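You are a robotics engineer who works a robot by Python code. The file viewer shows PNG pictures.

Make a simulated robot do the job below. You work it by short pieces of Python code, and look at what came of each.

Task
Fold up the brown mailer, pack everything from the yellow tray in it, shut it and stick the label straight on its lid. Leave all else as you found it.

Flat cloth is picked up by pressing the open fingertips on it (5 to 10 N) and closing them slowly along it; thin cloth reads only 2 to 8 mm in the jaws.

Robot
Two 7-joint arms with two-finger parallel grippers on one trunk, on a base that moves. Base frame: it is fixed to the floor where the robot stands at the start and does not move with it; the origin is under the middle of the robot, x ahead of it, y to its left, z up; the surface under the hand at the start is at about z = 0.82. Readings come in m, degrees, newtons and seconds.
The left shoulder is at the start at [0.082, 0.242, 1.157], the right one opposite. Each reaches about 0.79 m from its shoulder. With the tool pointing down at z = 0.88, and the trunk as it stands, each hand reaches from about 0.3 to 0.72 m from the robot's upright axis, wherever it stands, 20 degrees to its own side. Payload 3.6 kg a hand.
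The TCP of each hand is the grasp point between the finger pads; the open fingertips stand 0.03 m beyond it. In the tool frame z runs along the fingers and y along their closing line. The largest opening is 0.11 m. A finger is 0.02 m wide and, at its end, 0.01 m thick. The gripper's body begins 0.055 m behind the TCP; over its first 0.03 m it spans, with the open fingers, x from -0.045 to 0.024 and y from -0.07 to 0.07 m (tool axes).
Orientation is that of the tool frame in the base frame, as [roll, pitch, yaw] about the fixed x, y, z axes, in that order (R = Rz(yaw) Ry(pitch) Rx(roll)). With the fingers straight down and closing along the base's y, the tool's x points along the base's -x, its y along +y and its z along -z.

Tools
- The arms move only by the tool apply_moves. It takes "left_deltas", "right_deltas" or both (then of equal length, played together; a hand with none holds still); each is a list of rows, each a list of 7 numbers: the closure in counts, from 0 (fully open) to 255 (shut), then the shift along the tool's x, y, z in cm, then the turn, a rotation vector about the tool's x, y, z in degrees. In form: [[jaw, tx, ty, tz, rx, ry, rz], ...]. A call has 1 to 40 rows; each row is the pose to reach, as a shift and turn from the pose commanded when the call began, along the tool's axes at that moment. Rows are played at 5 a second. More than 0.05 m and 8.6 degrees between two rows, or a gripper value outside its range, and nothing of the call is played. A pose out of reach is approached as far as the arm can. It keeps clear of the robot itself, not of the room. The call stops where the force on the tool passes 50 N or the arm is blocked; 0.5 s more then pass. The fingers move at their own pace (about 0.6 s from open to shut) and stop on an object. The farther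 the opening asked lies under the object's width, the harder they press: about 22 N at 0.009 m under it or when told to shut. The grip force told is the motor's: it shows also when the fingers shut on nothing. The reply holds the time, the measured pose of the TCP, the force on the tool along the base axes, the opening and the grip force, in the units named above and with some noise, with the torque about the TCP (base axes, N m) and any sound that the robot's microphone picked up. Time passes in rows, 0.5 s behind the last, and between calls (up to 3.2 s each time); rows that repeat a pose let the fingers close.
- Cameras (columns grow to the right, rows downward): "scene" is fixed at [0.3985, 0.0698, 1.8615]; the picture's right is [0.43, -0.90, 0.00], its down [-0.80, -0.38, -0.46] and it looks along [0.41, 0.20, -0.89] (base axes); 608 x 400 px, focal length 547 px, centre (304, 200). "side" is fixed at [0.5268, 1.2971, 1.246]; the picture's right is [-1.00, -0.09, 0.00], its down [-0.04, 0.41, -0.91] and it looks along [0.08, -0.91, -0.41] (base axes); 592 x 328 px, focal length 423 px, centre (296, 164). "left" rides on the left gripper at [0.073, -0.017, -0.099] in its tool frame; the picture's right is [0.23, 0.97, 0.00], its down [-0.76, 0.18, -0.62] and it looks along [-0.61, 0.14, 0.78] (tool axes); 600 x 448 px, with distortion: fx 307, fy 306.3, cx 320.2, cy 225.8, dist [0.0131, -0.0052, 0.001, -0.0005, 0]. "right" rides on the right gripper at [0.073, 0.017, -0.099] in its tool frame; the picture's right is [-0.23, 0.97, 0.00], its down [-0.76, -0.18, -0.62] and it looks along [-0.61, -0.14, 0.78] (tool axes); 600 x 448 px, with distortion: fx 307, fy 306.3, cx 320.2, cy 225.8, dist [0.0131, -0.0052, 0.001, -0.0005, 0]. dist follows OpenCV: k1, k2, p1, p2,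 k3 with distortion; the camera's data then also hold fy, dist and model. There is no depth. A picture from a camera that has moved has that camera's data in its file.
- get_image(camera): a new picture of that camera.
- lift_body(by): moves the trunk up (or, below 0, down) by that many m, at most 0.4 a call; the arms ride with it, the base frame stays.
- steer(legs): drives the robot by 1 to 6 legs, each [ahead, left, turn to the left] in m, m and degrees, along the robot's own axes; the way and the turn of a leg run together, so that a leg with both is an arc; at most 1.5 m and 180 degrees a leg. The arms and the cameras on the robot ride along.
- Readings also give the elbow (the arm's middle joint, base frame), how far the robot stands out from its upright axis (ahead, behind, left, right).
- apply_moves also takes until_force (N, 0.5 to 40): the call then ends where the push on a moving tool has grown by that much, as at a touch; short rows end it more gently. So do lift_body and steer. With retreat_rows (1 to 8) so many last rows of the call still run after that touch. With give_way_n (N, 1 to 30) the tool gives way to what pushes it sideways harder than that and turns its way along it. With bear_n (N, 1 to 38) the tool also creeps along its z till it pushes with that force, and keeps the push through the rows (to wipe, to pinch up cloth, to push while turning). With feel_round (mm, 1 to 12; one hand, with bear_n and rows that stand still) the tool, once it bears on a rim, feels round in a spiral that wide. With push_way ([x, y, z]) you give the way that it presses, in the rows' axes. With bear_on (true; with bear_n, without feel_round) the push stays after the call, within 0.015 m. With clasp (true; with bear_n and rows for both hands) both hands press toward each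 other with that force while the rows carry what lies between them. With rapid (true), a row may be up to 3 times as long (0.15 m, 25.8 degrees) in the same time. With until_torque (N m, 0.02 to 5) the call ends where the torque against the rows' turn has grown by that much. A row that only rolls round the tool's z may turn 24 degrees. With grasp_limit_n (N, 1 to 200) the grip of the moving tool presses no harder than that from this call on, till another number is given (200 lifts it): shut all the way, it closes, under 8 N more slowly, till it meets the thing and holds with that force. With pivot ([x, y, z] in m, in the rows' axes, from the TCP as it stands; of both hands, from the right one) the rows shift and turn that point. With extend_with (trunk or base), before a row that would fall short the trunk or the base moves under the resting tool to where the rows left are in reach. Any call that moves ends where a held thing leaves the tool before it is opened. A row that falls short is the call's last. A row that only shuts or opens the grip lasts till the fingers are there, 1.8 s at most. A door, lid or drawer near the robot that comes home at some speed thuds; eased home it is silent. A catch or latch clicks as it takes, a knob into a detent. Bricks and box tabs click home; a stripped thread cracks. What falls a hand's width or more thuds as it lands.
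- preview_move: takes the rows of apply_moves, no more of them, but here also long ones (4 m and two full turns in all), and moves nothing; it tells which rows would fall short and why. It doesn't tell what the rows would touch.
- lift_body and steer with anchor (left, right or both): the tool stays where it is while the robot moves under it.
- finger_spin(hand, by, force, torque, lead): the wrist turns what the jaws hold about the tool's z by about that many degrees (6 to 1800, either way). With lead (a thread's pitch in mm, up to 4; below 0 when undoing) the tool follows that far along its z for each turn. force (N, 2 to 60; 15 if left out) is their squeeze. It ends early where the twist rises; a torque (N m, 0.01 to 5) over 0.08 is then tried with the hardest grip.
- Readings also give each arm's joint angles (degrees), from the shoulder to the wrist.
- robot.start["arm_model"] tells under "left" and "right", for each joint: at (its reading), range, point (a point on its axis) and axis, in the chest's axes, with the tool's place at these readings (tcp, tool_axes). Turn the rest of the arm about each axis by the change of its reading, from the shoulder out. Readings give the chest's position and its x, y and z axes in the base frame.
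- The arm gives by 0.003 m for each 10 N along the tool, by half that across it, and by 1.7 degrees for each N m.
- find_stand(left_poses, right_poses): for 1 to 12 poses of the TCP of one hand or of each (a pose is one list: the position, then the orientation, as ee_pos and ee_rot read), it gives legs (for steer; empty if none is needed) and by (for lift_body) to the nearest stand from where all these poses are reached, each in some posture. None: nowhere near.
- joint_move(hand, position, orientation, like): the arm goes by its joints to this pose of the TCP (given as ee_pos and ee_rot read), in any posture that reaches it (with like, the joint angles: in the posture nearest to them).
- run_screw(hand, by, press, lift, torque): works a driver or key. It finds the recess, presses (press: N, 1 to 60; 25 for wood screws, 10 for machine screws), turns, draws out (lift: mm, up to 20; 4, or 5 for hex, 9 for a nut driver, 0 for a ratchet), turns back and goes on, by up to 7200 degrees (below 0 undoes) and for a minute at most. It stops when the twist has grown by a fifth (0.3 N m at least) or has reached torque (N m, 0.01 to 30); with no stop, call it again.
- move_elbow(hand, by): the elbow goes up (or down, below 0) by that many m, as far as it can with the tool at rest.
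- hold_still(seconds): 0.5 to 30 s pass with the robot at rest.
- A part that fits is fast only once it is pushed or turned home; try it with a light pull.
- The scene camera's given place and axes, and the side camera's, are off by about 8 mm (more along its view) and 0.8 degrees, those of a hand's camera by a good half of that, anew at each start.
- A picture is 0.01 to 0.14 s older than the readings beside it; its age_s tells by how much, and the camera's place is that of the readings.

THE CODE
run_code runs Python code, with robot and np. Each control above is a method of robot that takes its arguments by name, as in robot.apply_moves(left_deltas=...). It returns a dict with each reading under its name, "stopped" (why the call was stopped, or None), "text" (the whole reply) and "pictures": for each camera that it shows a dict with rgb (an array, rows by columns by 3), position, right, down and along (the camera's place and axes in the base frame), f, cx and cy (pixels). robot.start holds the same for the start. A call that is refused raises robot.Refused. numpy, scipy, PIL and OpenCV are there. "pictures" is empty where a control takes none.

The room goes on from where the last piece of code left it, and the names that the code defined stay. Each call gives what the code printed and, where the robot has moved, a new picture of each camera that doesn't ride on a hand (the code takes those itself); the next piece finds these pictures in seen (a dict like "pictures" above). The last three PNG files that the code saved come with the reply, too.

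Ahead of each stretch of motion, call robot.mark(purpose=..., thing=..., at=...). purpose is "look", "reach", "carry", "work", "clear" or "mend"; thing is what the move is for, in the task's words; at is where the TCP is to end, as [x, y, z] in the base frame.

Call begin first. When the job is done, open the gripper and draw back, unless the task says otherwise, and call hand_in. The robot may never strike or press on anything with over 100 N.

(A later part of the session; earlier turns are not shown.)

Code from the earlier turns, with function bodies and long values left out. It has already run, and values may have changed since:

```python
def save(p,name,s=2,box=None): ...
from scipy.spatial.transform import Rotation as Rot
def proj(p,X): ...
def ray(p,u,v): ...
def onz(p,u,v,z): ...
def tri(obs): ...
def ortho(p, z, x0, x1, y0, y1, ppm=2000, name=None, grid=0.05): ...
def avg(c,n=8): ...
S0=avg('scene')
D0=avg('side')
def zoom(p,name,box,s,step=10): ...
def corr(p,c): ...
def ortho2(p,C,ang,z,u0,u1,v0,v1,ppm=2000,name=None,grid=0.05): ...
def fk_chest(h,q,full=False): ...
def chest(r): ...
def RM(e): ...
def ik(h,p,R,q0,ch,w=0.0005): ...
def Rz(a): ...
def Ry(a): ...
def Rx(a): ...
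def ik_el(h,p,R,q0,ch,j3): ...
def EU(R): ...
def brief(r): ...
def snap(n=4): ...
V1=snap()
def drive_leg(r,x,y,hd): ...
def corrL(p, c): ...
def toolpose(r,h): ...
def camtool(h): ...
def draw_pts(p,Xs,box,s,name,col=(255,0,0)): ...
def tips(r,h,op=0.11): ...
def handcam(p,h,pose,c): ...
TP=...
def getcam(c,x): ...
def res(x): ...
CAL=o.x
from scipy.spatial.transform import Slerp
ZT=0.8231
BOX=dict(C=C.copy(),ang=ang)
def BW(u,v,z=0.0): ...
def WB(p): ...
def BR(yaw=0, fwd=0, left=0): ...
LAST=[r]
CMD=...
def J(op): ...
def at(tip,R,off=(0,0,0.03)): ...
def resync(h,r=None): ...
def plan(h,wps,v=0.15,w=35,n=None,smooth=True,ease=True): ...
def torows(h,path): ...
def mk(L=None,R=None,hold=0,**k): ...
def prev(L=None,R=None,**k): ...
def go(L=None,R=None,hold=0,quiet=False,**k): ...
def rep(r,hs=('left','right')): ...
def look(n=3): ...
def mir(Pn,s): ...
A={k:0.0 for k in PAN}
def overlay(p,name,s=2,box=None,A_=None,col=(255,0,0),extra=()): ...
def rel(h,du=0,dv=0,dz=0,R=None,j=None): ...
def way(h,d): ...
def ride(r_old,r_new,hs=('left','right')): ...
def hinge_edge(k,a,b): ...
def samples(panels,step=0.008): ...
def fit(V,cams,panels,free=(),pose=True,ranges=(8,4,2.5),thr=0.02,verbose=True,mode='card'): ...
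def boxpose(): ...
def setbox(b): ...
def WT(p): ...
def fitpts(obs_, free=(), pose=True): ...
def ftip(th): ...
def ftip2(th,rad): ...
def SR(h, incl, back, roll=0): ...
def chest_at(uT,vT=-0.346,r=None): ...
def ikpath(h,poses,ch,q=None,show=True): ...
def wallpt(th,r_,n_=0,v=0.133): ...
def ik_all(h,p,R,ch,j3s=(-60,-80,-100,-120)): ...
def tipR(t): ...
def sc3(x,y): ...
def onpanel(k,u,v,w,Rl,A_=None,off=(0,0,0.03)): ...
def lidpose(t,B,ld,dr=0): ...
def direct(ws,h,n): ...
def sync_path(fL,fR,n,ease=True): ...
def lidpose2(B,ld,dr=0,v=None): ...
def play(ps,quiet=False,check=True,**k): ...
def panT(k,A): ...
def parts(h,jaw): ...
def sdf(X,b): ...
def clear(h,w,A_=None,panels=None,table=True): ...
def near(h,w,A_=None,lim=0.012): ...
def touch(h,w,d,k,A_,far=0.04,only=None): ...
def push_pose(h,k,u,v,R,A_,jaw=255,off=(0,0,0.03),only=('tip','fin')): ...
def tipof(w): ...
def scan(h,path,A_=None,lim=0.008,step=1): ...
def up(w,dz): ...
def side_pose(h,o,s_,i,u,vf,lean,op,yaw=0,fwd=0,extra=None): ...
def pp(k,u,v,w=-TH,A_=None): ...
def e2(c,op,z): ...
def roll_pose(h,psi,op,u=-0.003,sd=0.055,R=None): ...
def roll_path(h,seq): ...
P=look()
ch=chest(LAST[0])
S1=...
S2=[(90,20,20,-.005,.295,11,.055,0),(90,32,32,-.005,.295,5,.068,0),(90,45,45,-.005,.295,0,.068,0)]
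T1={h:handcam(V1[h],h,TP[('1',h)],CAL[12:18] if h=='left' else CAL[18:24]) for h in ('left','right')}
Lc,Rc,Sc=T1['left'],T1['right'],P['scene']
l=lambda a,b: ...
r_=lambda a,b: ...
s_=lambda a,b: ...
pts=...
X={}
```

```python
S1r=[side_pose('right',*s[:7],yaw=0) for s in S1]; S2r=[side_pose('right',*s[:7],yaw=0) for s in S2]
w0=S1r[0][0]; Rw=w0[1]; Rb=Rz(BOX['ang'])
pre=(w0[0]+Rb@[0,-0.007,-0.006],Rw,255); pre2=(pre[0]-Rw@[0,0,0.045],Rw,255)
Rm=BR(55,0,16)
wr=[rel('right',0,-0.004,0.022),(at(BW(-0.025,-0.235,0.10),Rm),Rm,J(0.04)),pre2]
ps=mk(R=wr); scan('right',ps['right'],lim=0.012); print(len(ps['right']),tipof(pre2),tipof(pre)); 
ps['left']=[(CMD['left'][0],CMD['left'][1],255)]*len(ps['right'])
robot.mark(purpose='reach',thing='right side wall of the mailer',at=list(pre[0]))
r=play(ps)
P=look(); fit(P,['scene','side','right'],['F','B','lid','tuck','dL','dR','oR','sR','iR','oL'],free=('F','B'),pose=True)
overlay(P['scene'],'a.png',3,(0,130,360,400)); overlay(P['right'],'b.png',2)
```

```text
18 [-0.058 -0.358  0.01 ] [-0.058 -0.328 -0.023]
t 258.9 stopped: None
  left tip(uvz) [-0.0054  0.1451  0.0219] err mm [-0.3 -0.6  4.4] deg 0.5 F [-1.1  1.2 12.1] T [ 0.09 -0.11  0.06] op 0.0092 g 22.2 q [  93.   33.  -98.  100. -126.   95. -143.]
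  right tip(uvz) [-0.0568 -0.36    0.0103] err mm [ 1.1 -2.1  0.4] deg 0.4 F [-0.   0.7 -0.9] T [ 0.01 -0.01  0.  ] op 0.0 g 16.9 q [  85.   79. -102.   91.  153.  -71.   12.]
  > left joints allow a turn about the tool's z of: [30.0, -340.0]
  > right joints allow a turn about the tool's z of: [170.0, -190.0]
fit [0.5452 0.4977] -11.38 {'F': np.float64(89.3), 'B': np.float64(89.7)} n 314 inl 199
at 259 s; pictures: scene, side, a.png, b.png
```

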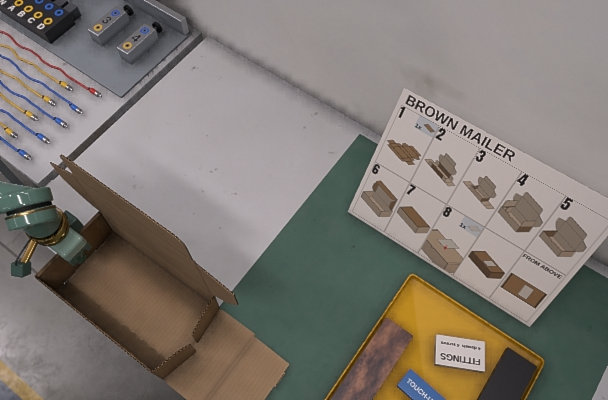

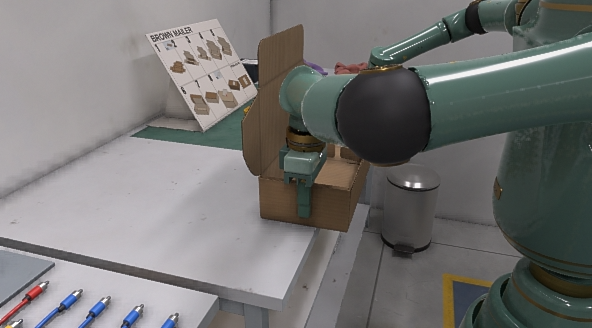

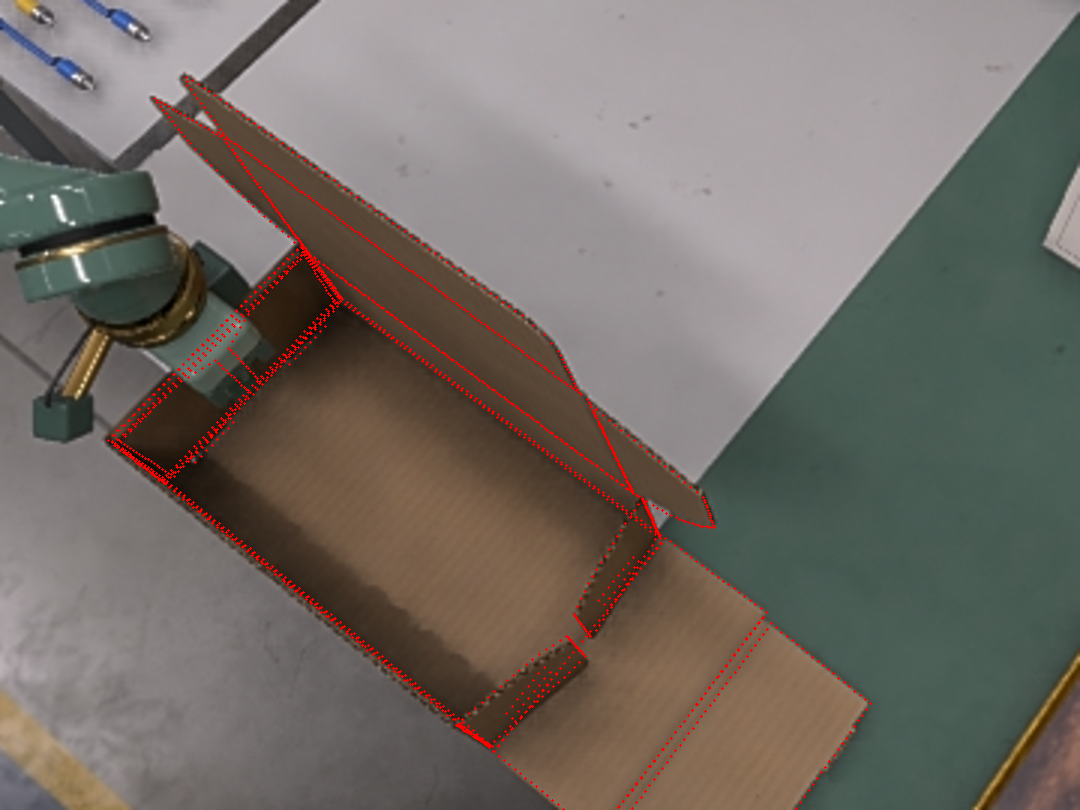

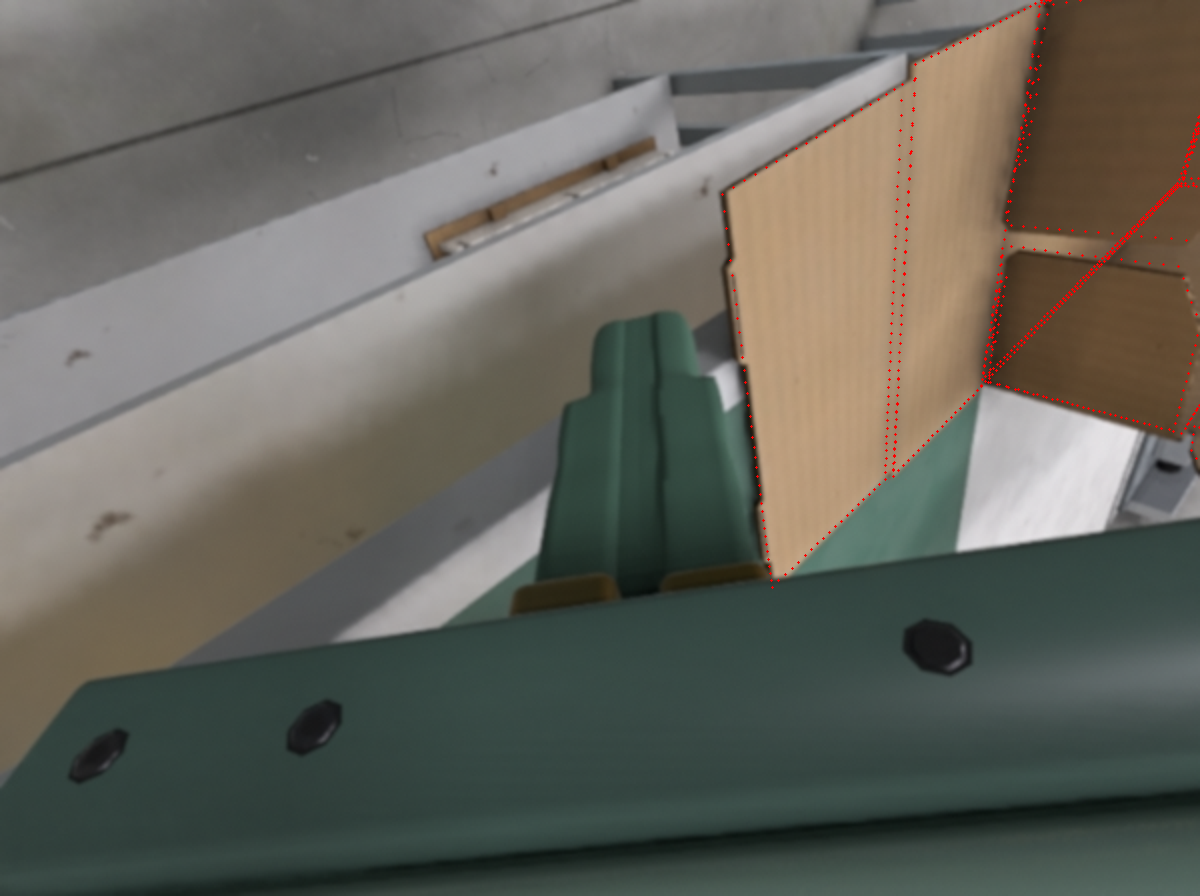

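```python
S1r=[side_pose('right',*s[:7],yaw=0) for s in S1]; S2r=[side_pose('right',*s[:7],yaw=0) for s in S2]
w0=S1r[0][0]; Rw=w0[1]; Rb=Rz(BOX['ang'])
pre=(w0[0]+Rb@[0,-0.006,-0.005],Rw,255)
p1=plan('right',[pre],v=0.09); keep=list(CMD['right']); CMD['right']=list(pre)
p2=plan('right',[w for w,_ in S1r+S2r],v=0.10); CMD['right']=keep
print(len(p1),len(p2)); scan('right',p1,lim=0.008)
robot.mark(purpose='work',thing='right side wall of the mailer',at=list(S2r[-1][0][0]))
r=play({'right':p1+[p1[-1]]+p2})
A.update(oR=90,sR=45,iR=45,eFR=90,eBR=90)
P=look(); overlay(P['scene'],'a.png',3,(0,130,360,400)); overlay(P['right'],'b.png',2)
```

```text
3 20
  row 2 [-0.058 -0.327 -0.022] body/table:7 tip+/iR:8
t 264.1 stopped: None
  left tip(uvz) [-0.0047  0.1456  0.0219] err mm [-0.  -0.5  4.4] deg 0.4 F [-1.5  1.8 13.4] T [ 0.06 -0.26  0.23] op 0.0093 g 21.8 q [  94.   34.  -98.  100. -126.   96. -143.]
  right tip(uvz) [-0.0054 -0.1264  0.0887] err mm [-0.6 -0.7  0.3] deg 0.5 F [-0.3  0.5  2.5] T [ 0.08 -0.01  0.03] op 0.0679 g 0.4 q [ 116.   30. -115.  104.  124.  -85.   95.]
  > right joints allow a turn about the tool's z of: [100.0, -310.0]
at 264 s; pictures: scene, side, a.png, b.png
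```

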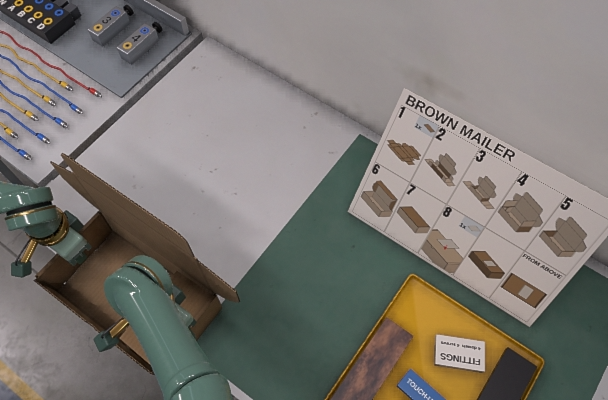

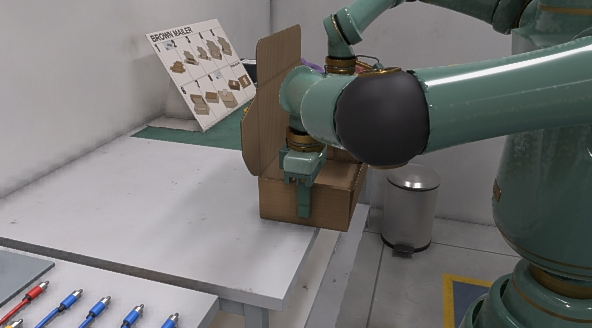

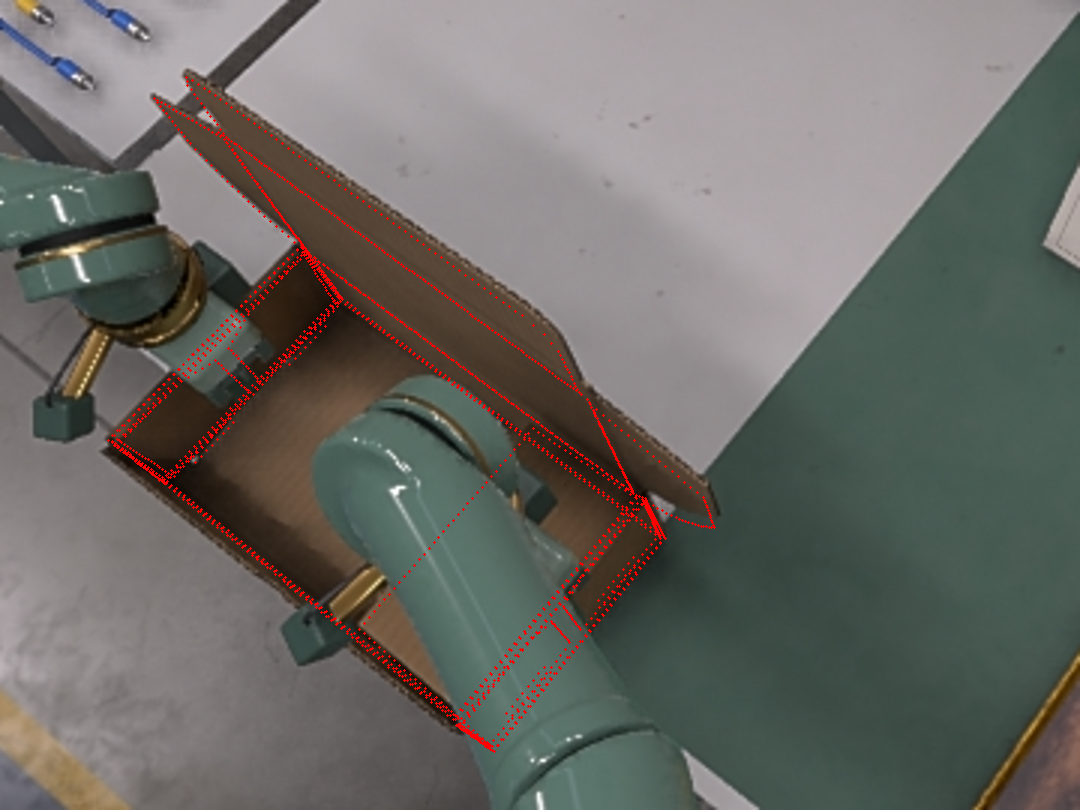

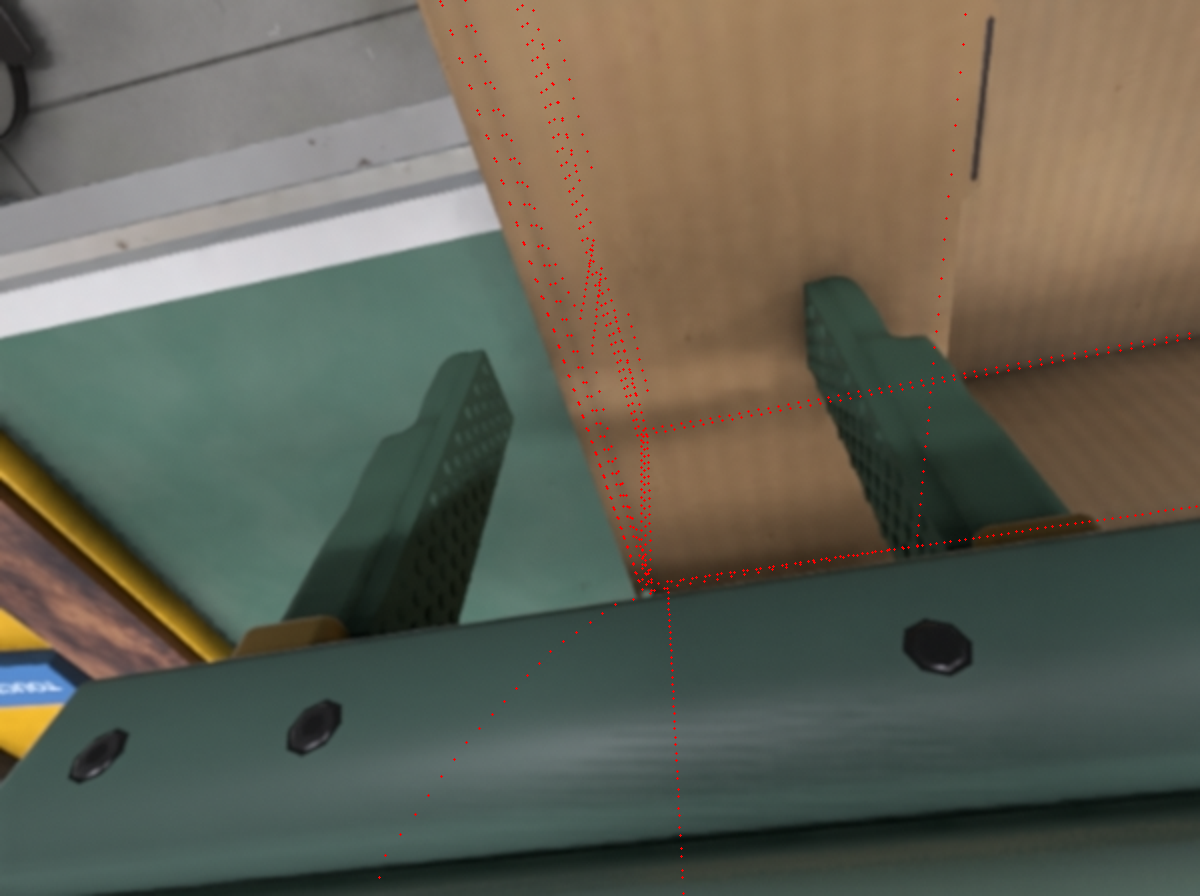

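```python
fit(P,['scene','side'],['F','B','lid','tuck','dL','dR','oR','oL'],free=('F','B'),pose=True)
overlay(P['scene'],'a.png',3,(0,130,360,400)); overlay(P['right'],'b.png',2); overlay(P['left'],'c.png',2)
for px in [(209,1),(250,117),(290,220),(315,290)]: print(np.round(WB(onz(P['right'],*px,ZT+0.0835)),4))
for px in [(495,10),(487,90),(475,170)]: print(np.round(WB(onz(P['right'],*px,ZT+0.088)),4))
```

```text
fit [0.547 0.499] -10.6 {'F': np.float64(85.8), 'B': np.float64(89.2)} n 239 inl 163
[-0.0791 -0.1505  0.0835]
[-0.0403 -0.1515  0.0835]
[ 0.0144 -0.1509  0.0835]
[ 0.0715 -0.1516  0.0835]
[-0.0559 -0.0605  0.088 ]
[-0.0307 -0.0604  0.088 ]
[ 0.0032 -0.0621  0.088 ]
at 264 s; pictures: a.png, b.png, c.png
```

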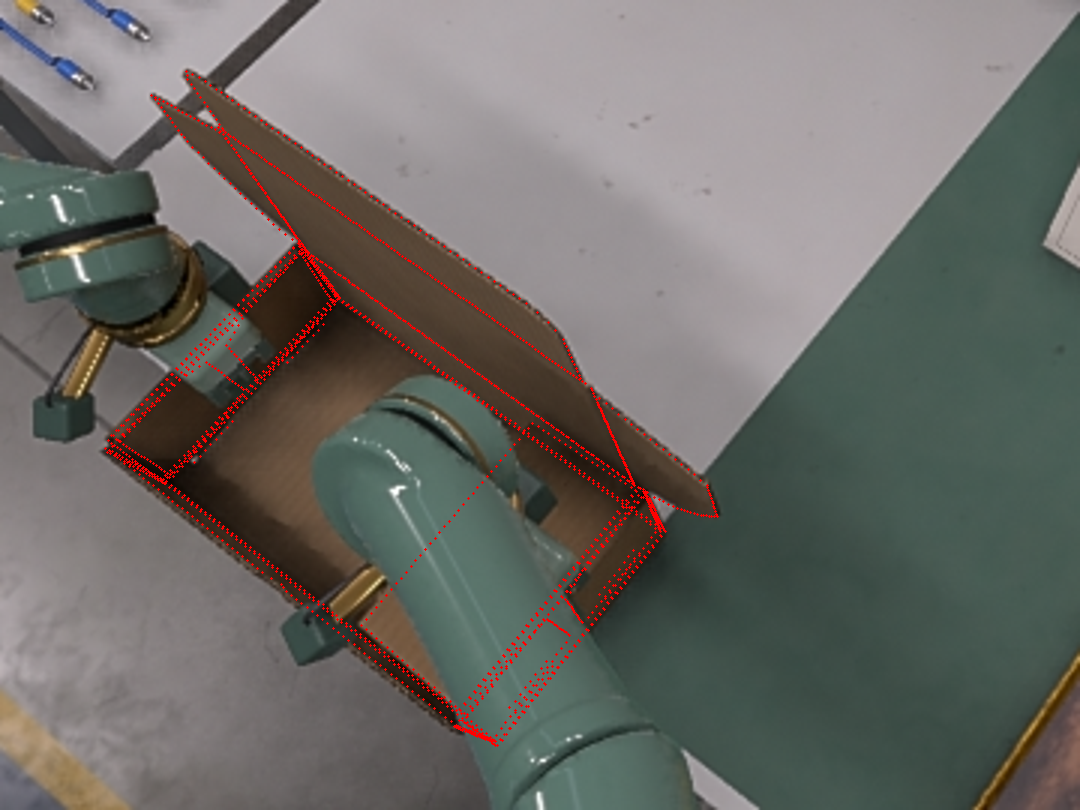

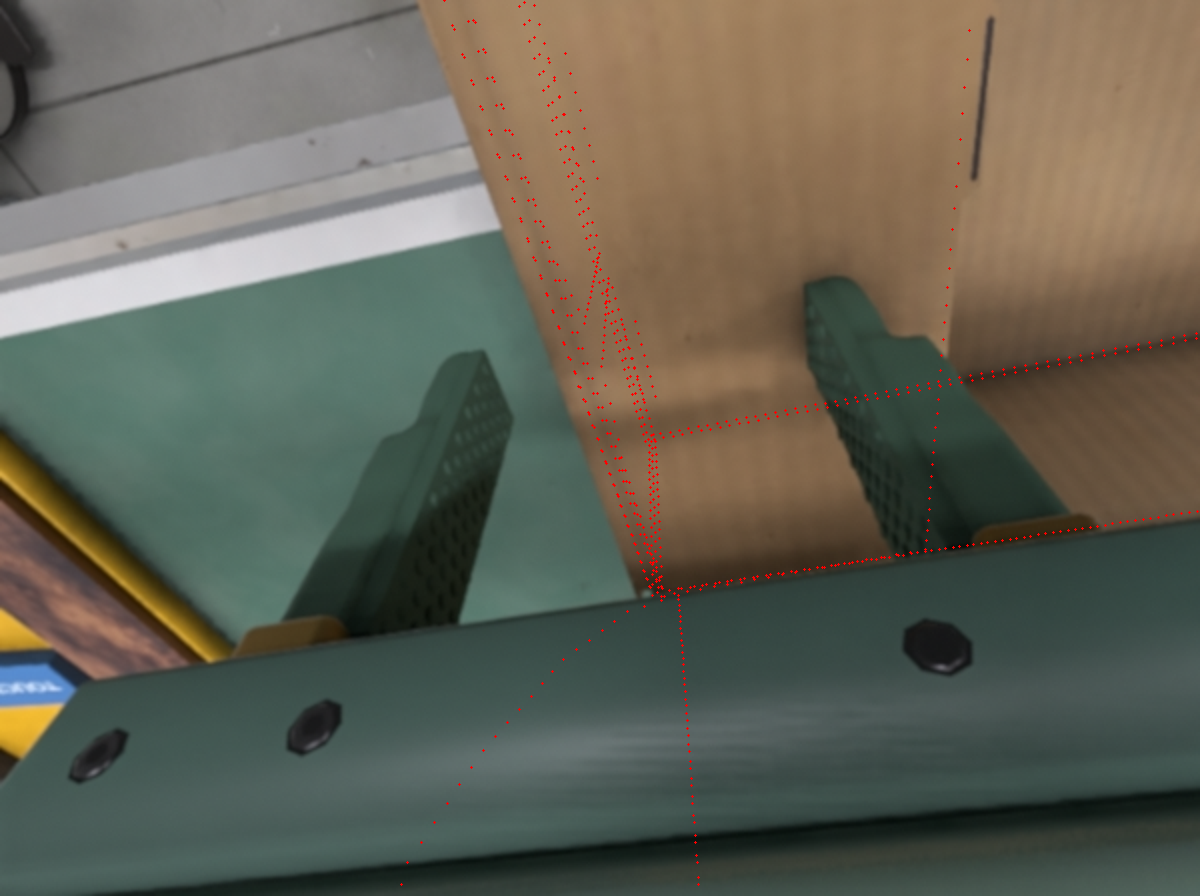

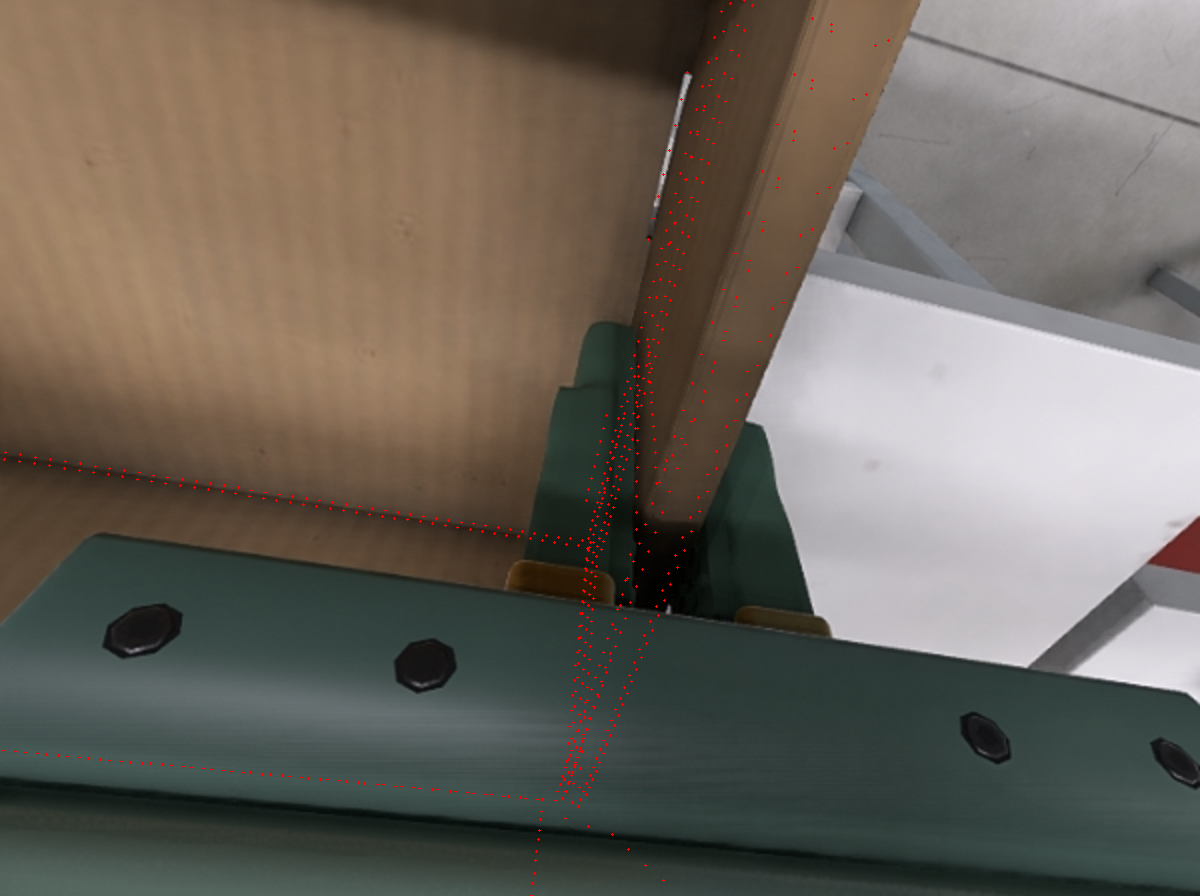

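```python
seq=[(4,.068),(11,.068),(18,.068),(26,.062),(34,None),(42,None),(50,None),(57,None),(64,None),(70,None)]
path=roll_path('right',seq)
path=[(w[0]+Rz(BOX['ang'])@[0,-0.0007,0],w[1],w[2]) for w in path]
print([list(tipof(w)) for w in path])
robot.mark(purpose='work',thing='right inner wall of the mailer',at=list(path[-1][0]))
r=play({'right':path},until_force=12)
P=look(); A.update(sR=80,iR=80); overlay(P['scene'],'a.png',3,(0,130,360,400)); overlay(P['right'],'b.png',2)
```

```text
[0.068, 0.068, 0.068, 0.062, np.float64(0.056), np.float64(0.051), np.float64(0.046), np.float64(0.041), np.float64(0.035), np.float64(0.03)]
[[np.float64(-0.003), np.float64(-0.123), np.float64(0.084)], [np.float64(-0.003), np.float64(-0.123), np.float64(0.077)], [np.float64(-0.003), np.float64(-0.124), np.float64(0.071)], [np.float64(-0.003), np.float64(-0.124), np.float64(0.063)], [np.float64(-0.003), np.float64(-0.124), np.float64(0.056)], [np.float64(-0.003), np.float64(-0.126), np.float64(0.049)], [np.float64(-0.003), np.float64(-0.129), np.float64(0.043)], [np.float64(-0.003), np.float64(-0.131), np.float64(0.039)], [np.float64(-0.003), np.float64(-0.134), np.float64(0.035)], [np.float64(-0.003), np.float64(-0.137), np.float64(0.032)], [np.float64(-0.003), np.float64(-0.137), np.float64(0.032)]]
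t 267.4 stopped: None
  left tip(uvz) [-0.0043  0.144   0.0218] err mm [ 0.  -0.6  4.3] deg 0.3 F [-1.3  1.3 11.7] T [-0.    0.17  0.08] op 0.0093 g 22.2 q [  94.   34.  -98.  100. -126.   96. -142.]
  right tip(uvz) [-0.0017 -0.138   0.0333] err mm [ 1.2 -1.2  1.2] deg 0.1 F [-2.3  2.7  0.8] T [0.08 0.05 0.04] op 0.0311 g 1.3 q [ 109.   31. -116.  102.  116.  -80.   92.]
  > right joints allow a turn about the tool's z of: [100.0, -280.0]
at 267 s; pictures: scene, side, a.png, b.png
```

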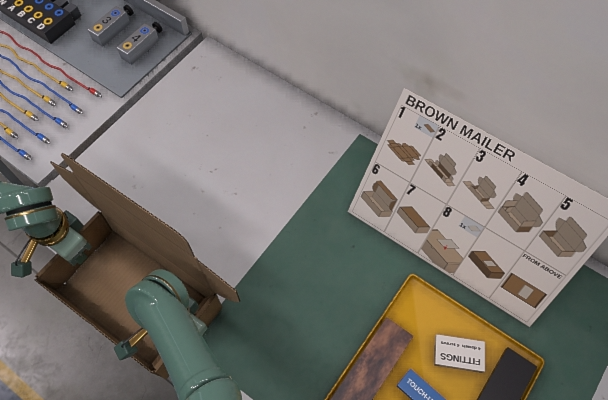

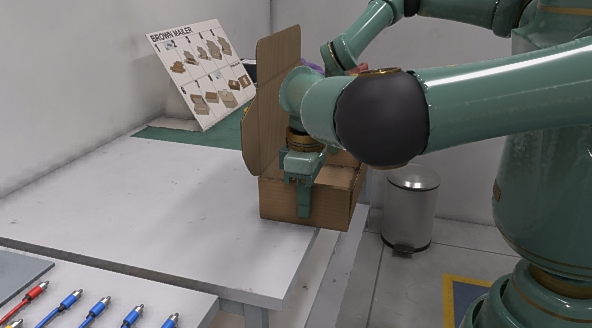

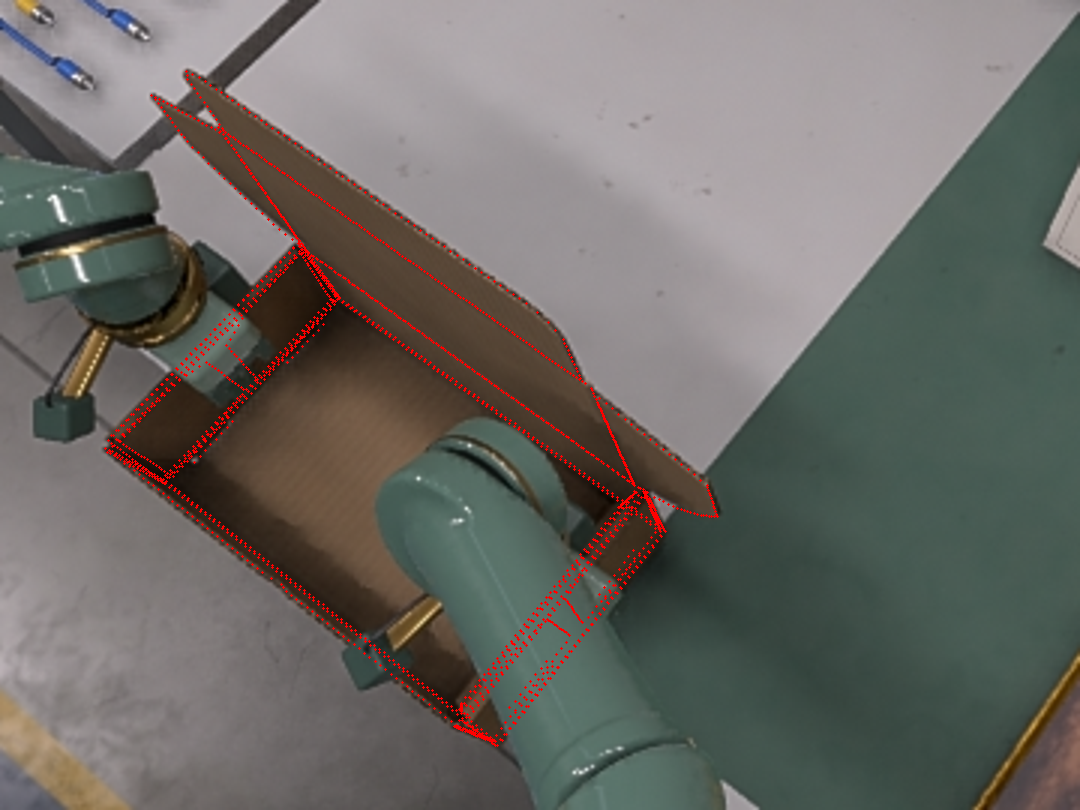

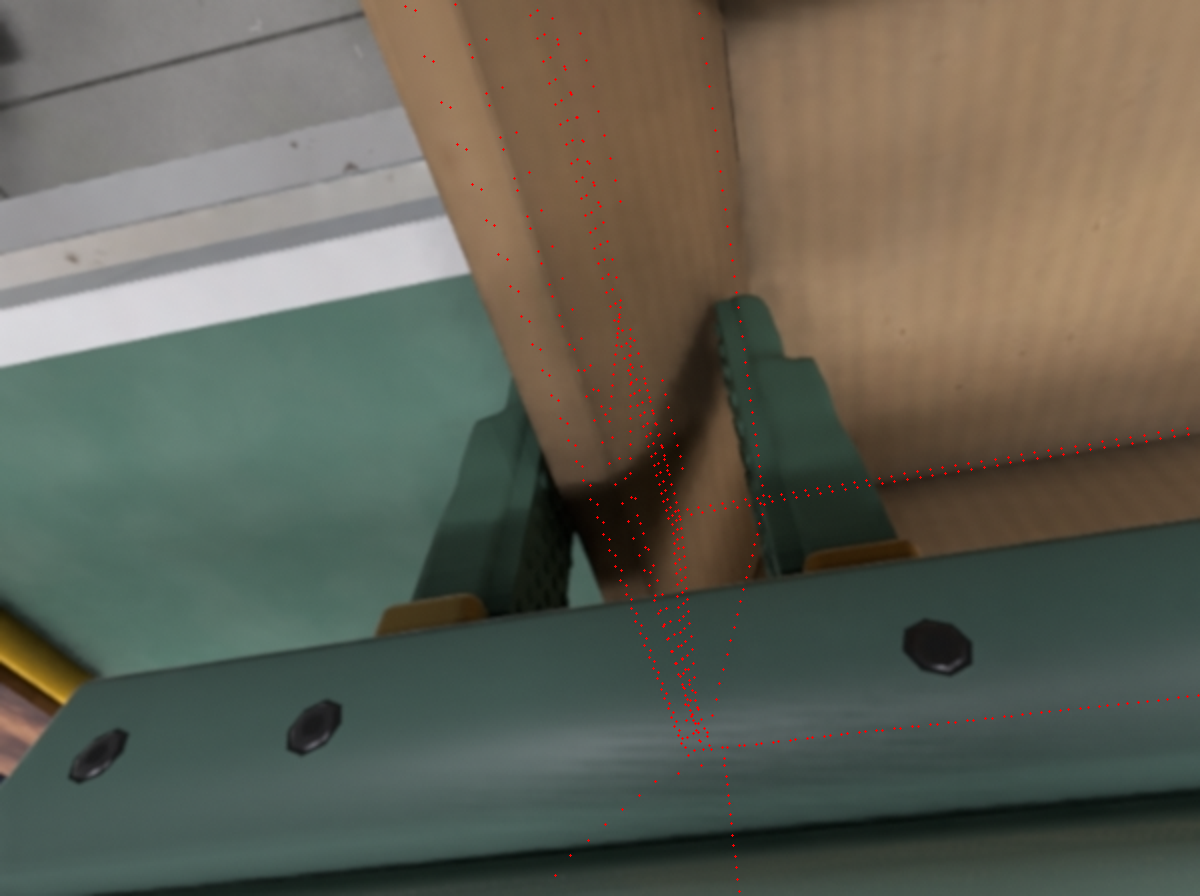

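```python
def wp(v,z,lean,j): 
    R_=BR(0,0,lean); return (at(BW(-0.003,v,z),R_),R_,j)
path=[wp(-0.139,0.032,1,J(0.026)),wp(-0.1415,0.0323,2,J(0.018)),wp(-0.1428,0.033,3.2,J(0.010)),wp(-0.1432,0.0338,4.4,255),wp(-0.1432,0.0342,5,255),wp(-0.1432,0.0342,5,255),wp(-0.1438,0.0342,3.5,255),wp(-0.1445,0.0342,1.5,255),wp(-0.145,0.0342,0,255)]
robot.mark(purpose='work',thing='right inner wall of the mailer',at=list(path[-1][0]))
r=play({'right':path})
if r['right_opening']<0.0100 and not r['stopped']:
    j=J(0.0055); p0,R1=CMD['right'][0].copy(),CMD['right'][1]
    r=play({'right':[(p0,R1,j)]+[(p0-[0,0,0.003*i],R1,j) for i in range(1,6)]},until_force=30)
P=look(); A.update(sR=90,iR=90); overlay(P['scene'],'a.png',3,(0,130,360,400)); save(P['right'],'b.png',2)
```

```text
t 269.7 stopped: None
  left tip(uvz) [-0.0037  0.1435  0.0206] err mm [ 0.6 -1.1  3.1] deg 0.4 F [ 0.6 -2.8 12.2] T [0.03 0.12 0.18] op 0.0093 g 21.9 q [  94.   34.  -98.  100. -126.   95. -142.]
  right tip(uvz) [-0.0021 -0.1437  0.0354] err mm [0.6 0.8 1.2] deg 1.0 F [-0.1  4.6  1. ] T [ 0.62 -0.02 -0.14] op 0.0156 g 20.9 q [ 109.   33. -116.  102.  116.  -80.   91.]
  > right joints allow a turn about the tool's z of: [100.0, -280.0]
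at 270 s; pictures: scene, side, a.png, b.png
```

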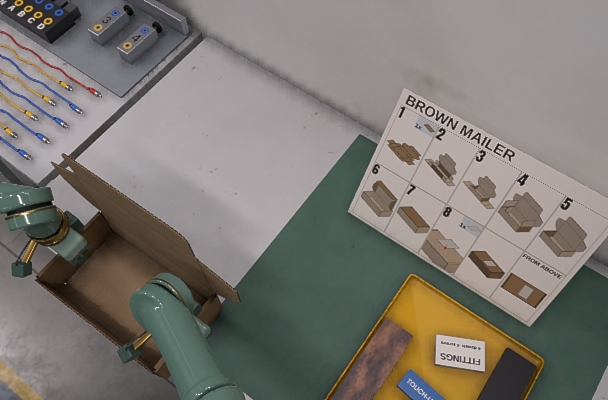

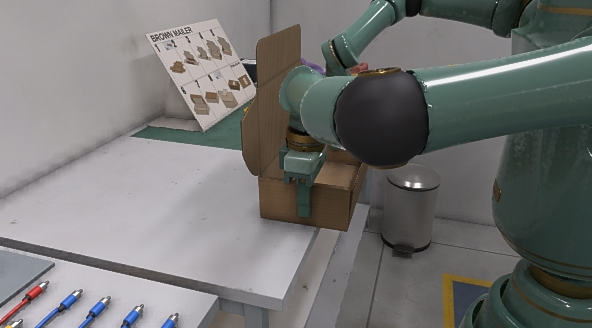

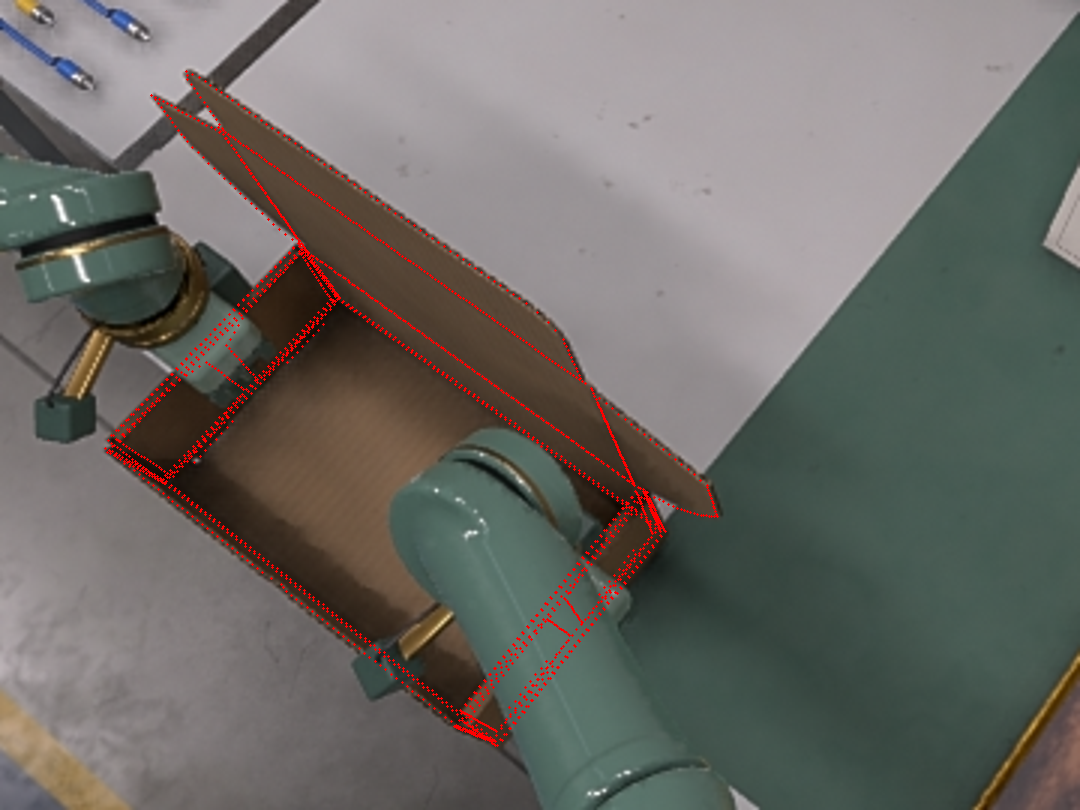

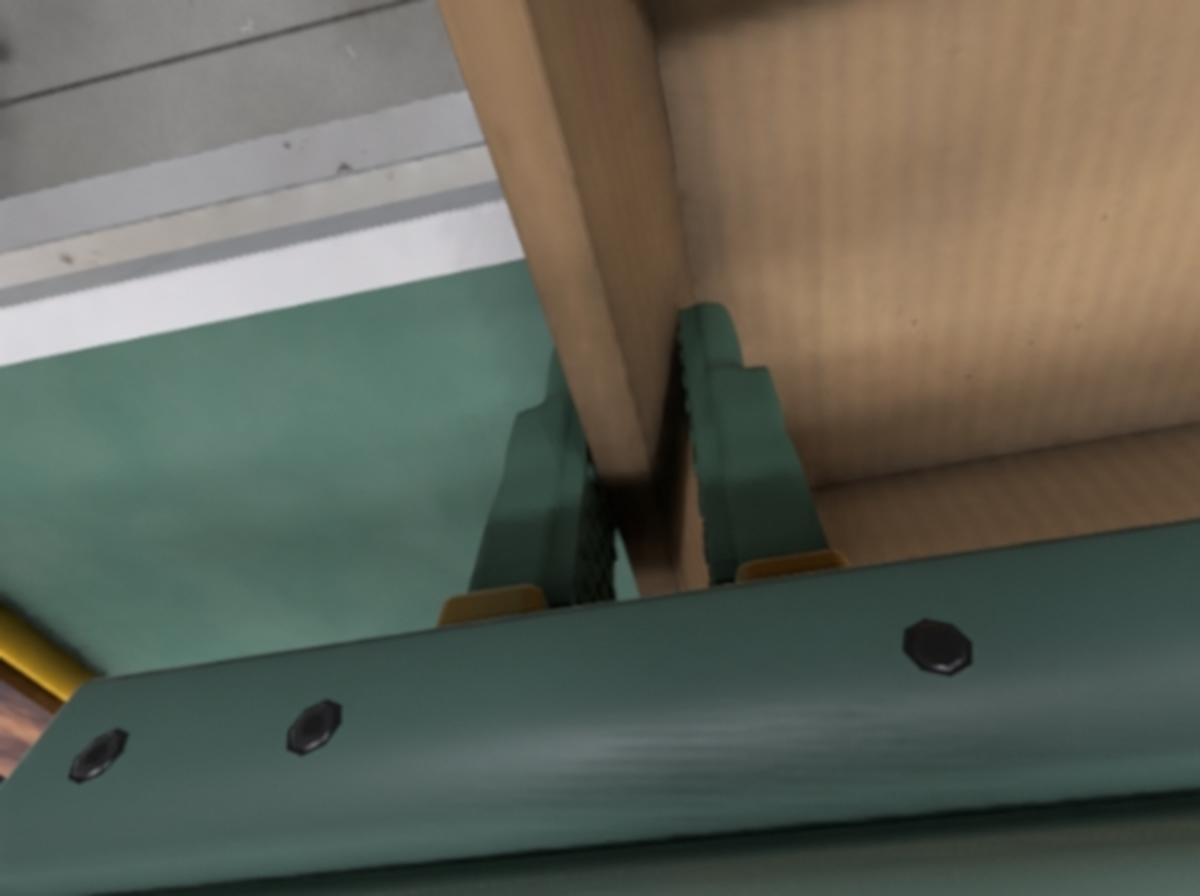

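```python
path=plan('right',[wp(-0.1432,0.0355,5.5,255)],n=4); path+= [path[-1]]*2
robot.mark(purpose='work',thing='right inner wall of the mailer',at=list(path[-1][0]))
r=play({'right':path})
if r['right_opening']<0.0128:
    r=go(R=[wp(-0.1455,0.0355,0,255)],n=4,hold=1)
    if r['right_opening']<0.0100 and not r['stopped']:
        j=J(0.0055); p0,R1=CMD['right'][0].copy(),CMD['right'][1]
        r=play({'right':[(p0,R1,j)]+[(p0-[0,0,0.003*i],R1,j) for i in range(1,6)]},until_force=30)
P=look(); save(P['right'],'b.png',2)
```

```text
t 271.1 stopped: None
  left tip(uvz) [-0.0036  0.1434  0.0206] err mm [ 0.7 -1.2  3.1] deg 0.3 F [ 0.9 -1.7 11.8] T [0.   0.25 0.1 ] op 0.0093 g 22.3 q [  94.   34.  -98.  100. -126.   95. -142.]
  right tip(uvz) [-0.001  -0.1453  0.0351] err mm [ 1.8 -1.3 -0.4] deg 1.5 F [-1.4 -0.9  0.3] T [-0.54 -0.1   0.06] op 0.0114 g 22.0 q [ 108.   35. -114.  103.  115.  -78.   88.]
  > left_mean force: [0.42, -1.31, 12.3]
  > right_mean force: [-1.41, -0.53, 0.71]
  > right joints allow a turn about the tool's z of: [100.0, -270.0]
t 272.1 stopped: None
  left tip(uvz) [-0.0036  0.1435  0.0206] err mm [ 0.7 -1.1  3.1] deg 0.4 F [-0.4 -2.4 11.1] T [-0.    0.06  0.11] op 0.0093 g 21.8 q [  94.   34.  -98.  100. -126.   95. -142.]
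  right tip(uvz) [-0.0018 -0.1458  0.0369] err mm [ 1.1 -0.5  1.4] deg 0.5 F [-0.2  2.3  0.5] T [ 0.43  0.02 -0.04] op 0.0113 g 22.5 q [ 109.   33. -116.  102.  116.  -80.   91.]
  > right joints allow a turn about the tool's z of: [100.0, -280.0]
at 272 s; pictures: scene, side, b.png
```

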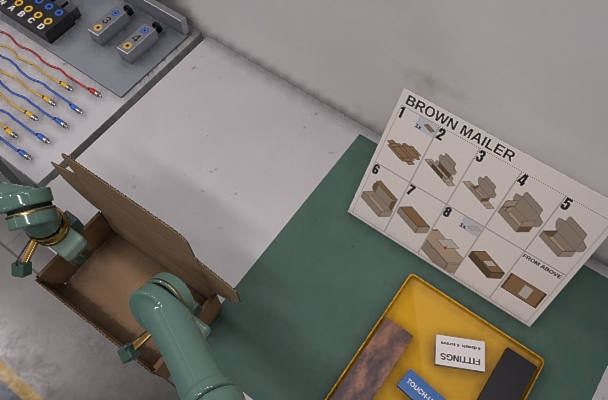

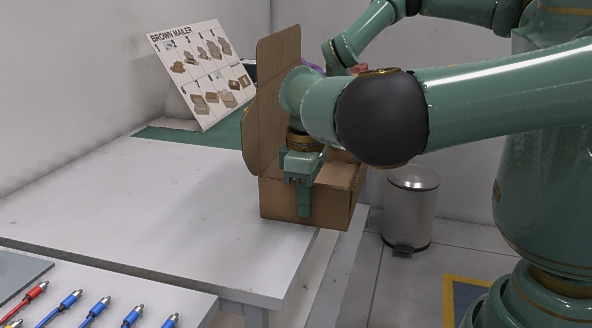

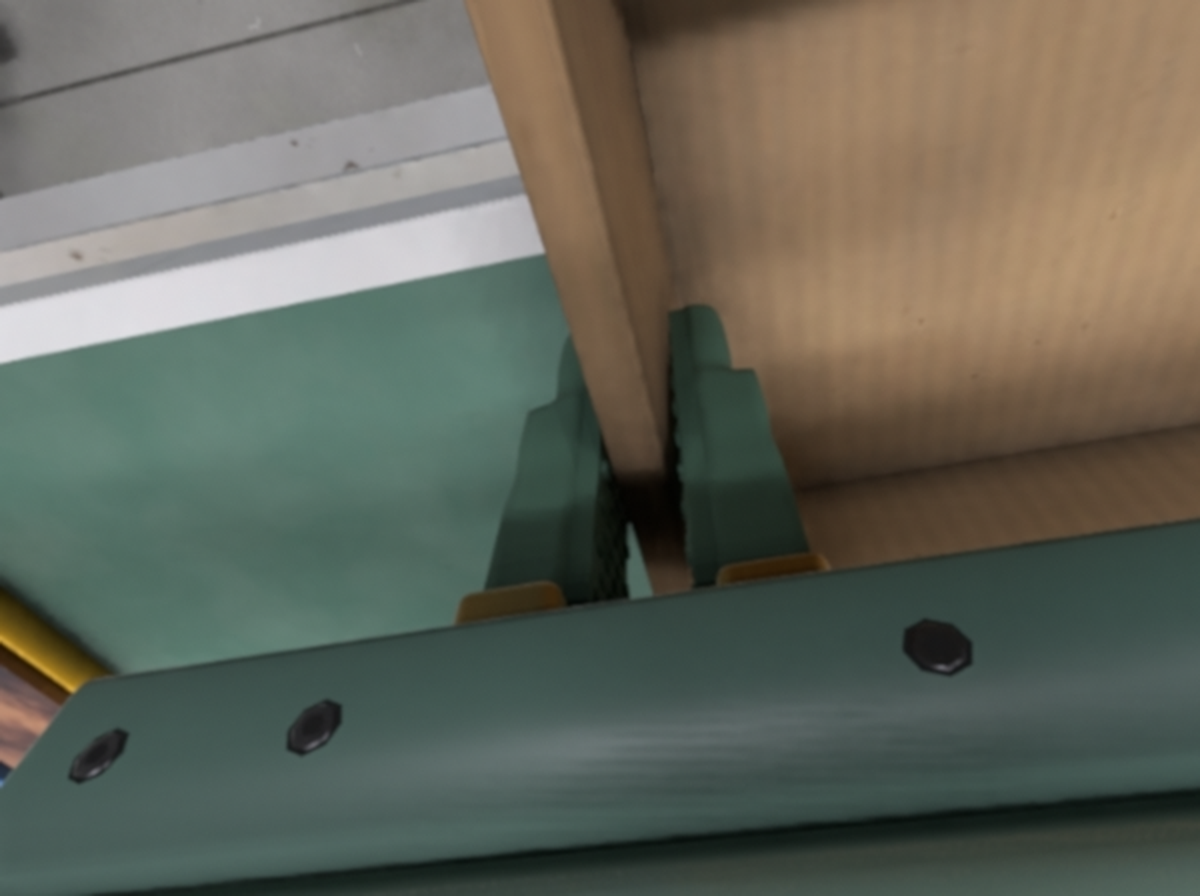

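```python
path=plan('right',[wp(-0.1442,0.0358,4,255)],n=3); path+= [path[-1]]*2
keep=list(CMD['right']); CMD['right']=list(path[-1]); path+=plan('right',[wp(-0.1458,0.0358,0,255)],n=4); CMD['right']=keep; path+=[path[-1]]
robot.mark(purpose='work',thing='right inner wall of the mailer',at=list(path[-1][0]))
r=play({'right':path})
if r['right_opening']<0.0098 and not r['stopped']:
    j=J(0.0055); p0,R1=CMD['right'][0].copy(),CMD['right'][1]
    r=play({'right':[(p0,R1,j)]+[(p0-[0,0,0.003*i],R1,j) for i in range(1,6)]},until_force=30)
P=look(); save(P['right'],'b.png',2)
```

```text
t 274.2 stopped: None
  left tip(uvz) [-0.0036  0.1436  0.0206] err mm [ 0.7 -1.   3.1] deg 0.4 F [ 0.3 -1.5 12.8] T [0.04 0.19 0.11] op 0.0093 g 21.8 q [  94.   34.  -98.  100. -126.   95. -142.]
  right tip(uvz) [-0.0029 -0.1466  0.0367] err mm [-0.  -0.8  0.9] deg 0.2 F [-1.5  0.2  0.6] T [ 0.09 -0.02 -0.04] op 0.0087 g 22.1 q [ 110.   33. -116.  102.  116.  -80.   92.]
  > right joints allow a turn about the tool's z of: [100.0, -280.0]
t 275.8 stopped: None
  left tip(uvz) [-0.0036  0.1436  0.0206] err mm [ 0.7 -1.   3.1] deg 0.4 F [ 2.9 -1.1 10.8] T [0.05 0.22 0.11] op 0.0093 g 22.0 q [  94.   34.  -98.  100. -126.   95. -143.]
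  right tip(uvz) [-0.0023 -0.1472  0.0266] err mm [ 0.4 -1.2  5.8] deg 0.7 F [-1.5 -1.5 13.5] T [-0.05 -0.03 -0.13] op 0.0095 g 10.9 q [ 108.   32. -116.  102.  115.  -80.   92.]
  > right joints allow a turn about the tool's z of: [100.0, -270.0]
  > heard: click, click
at 276 s; pictures: scene, side, b.png
```

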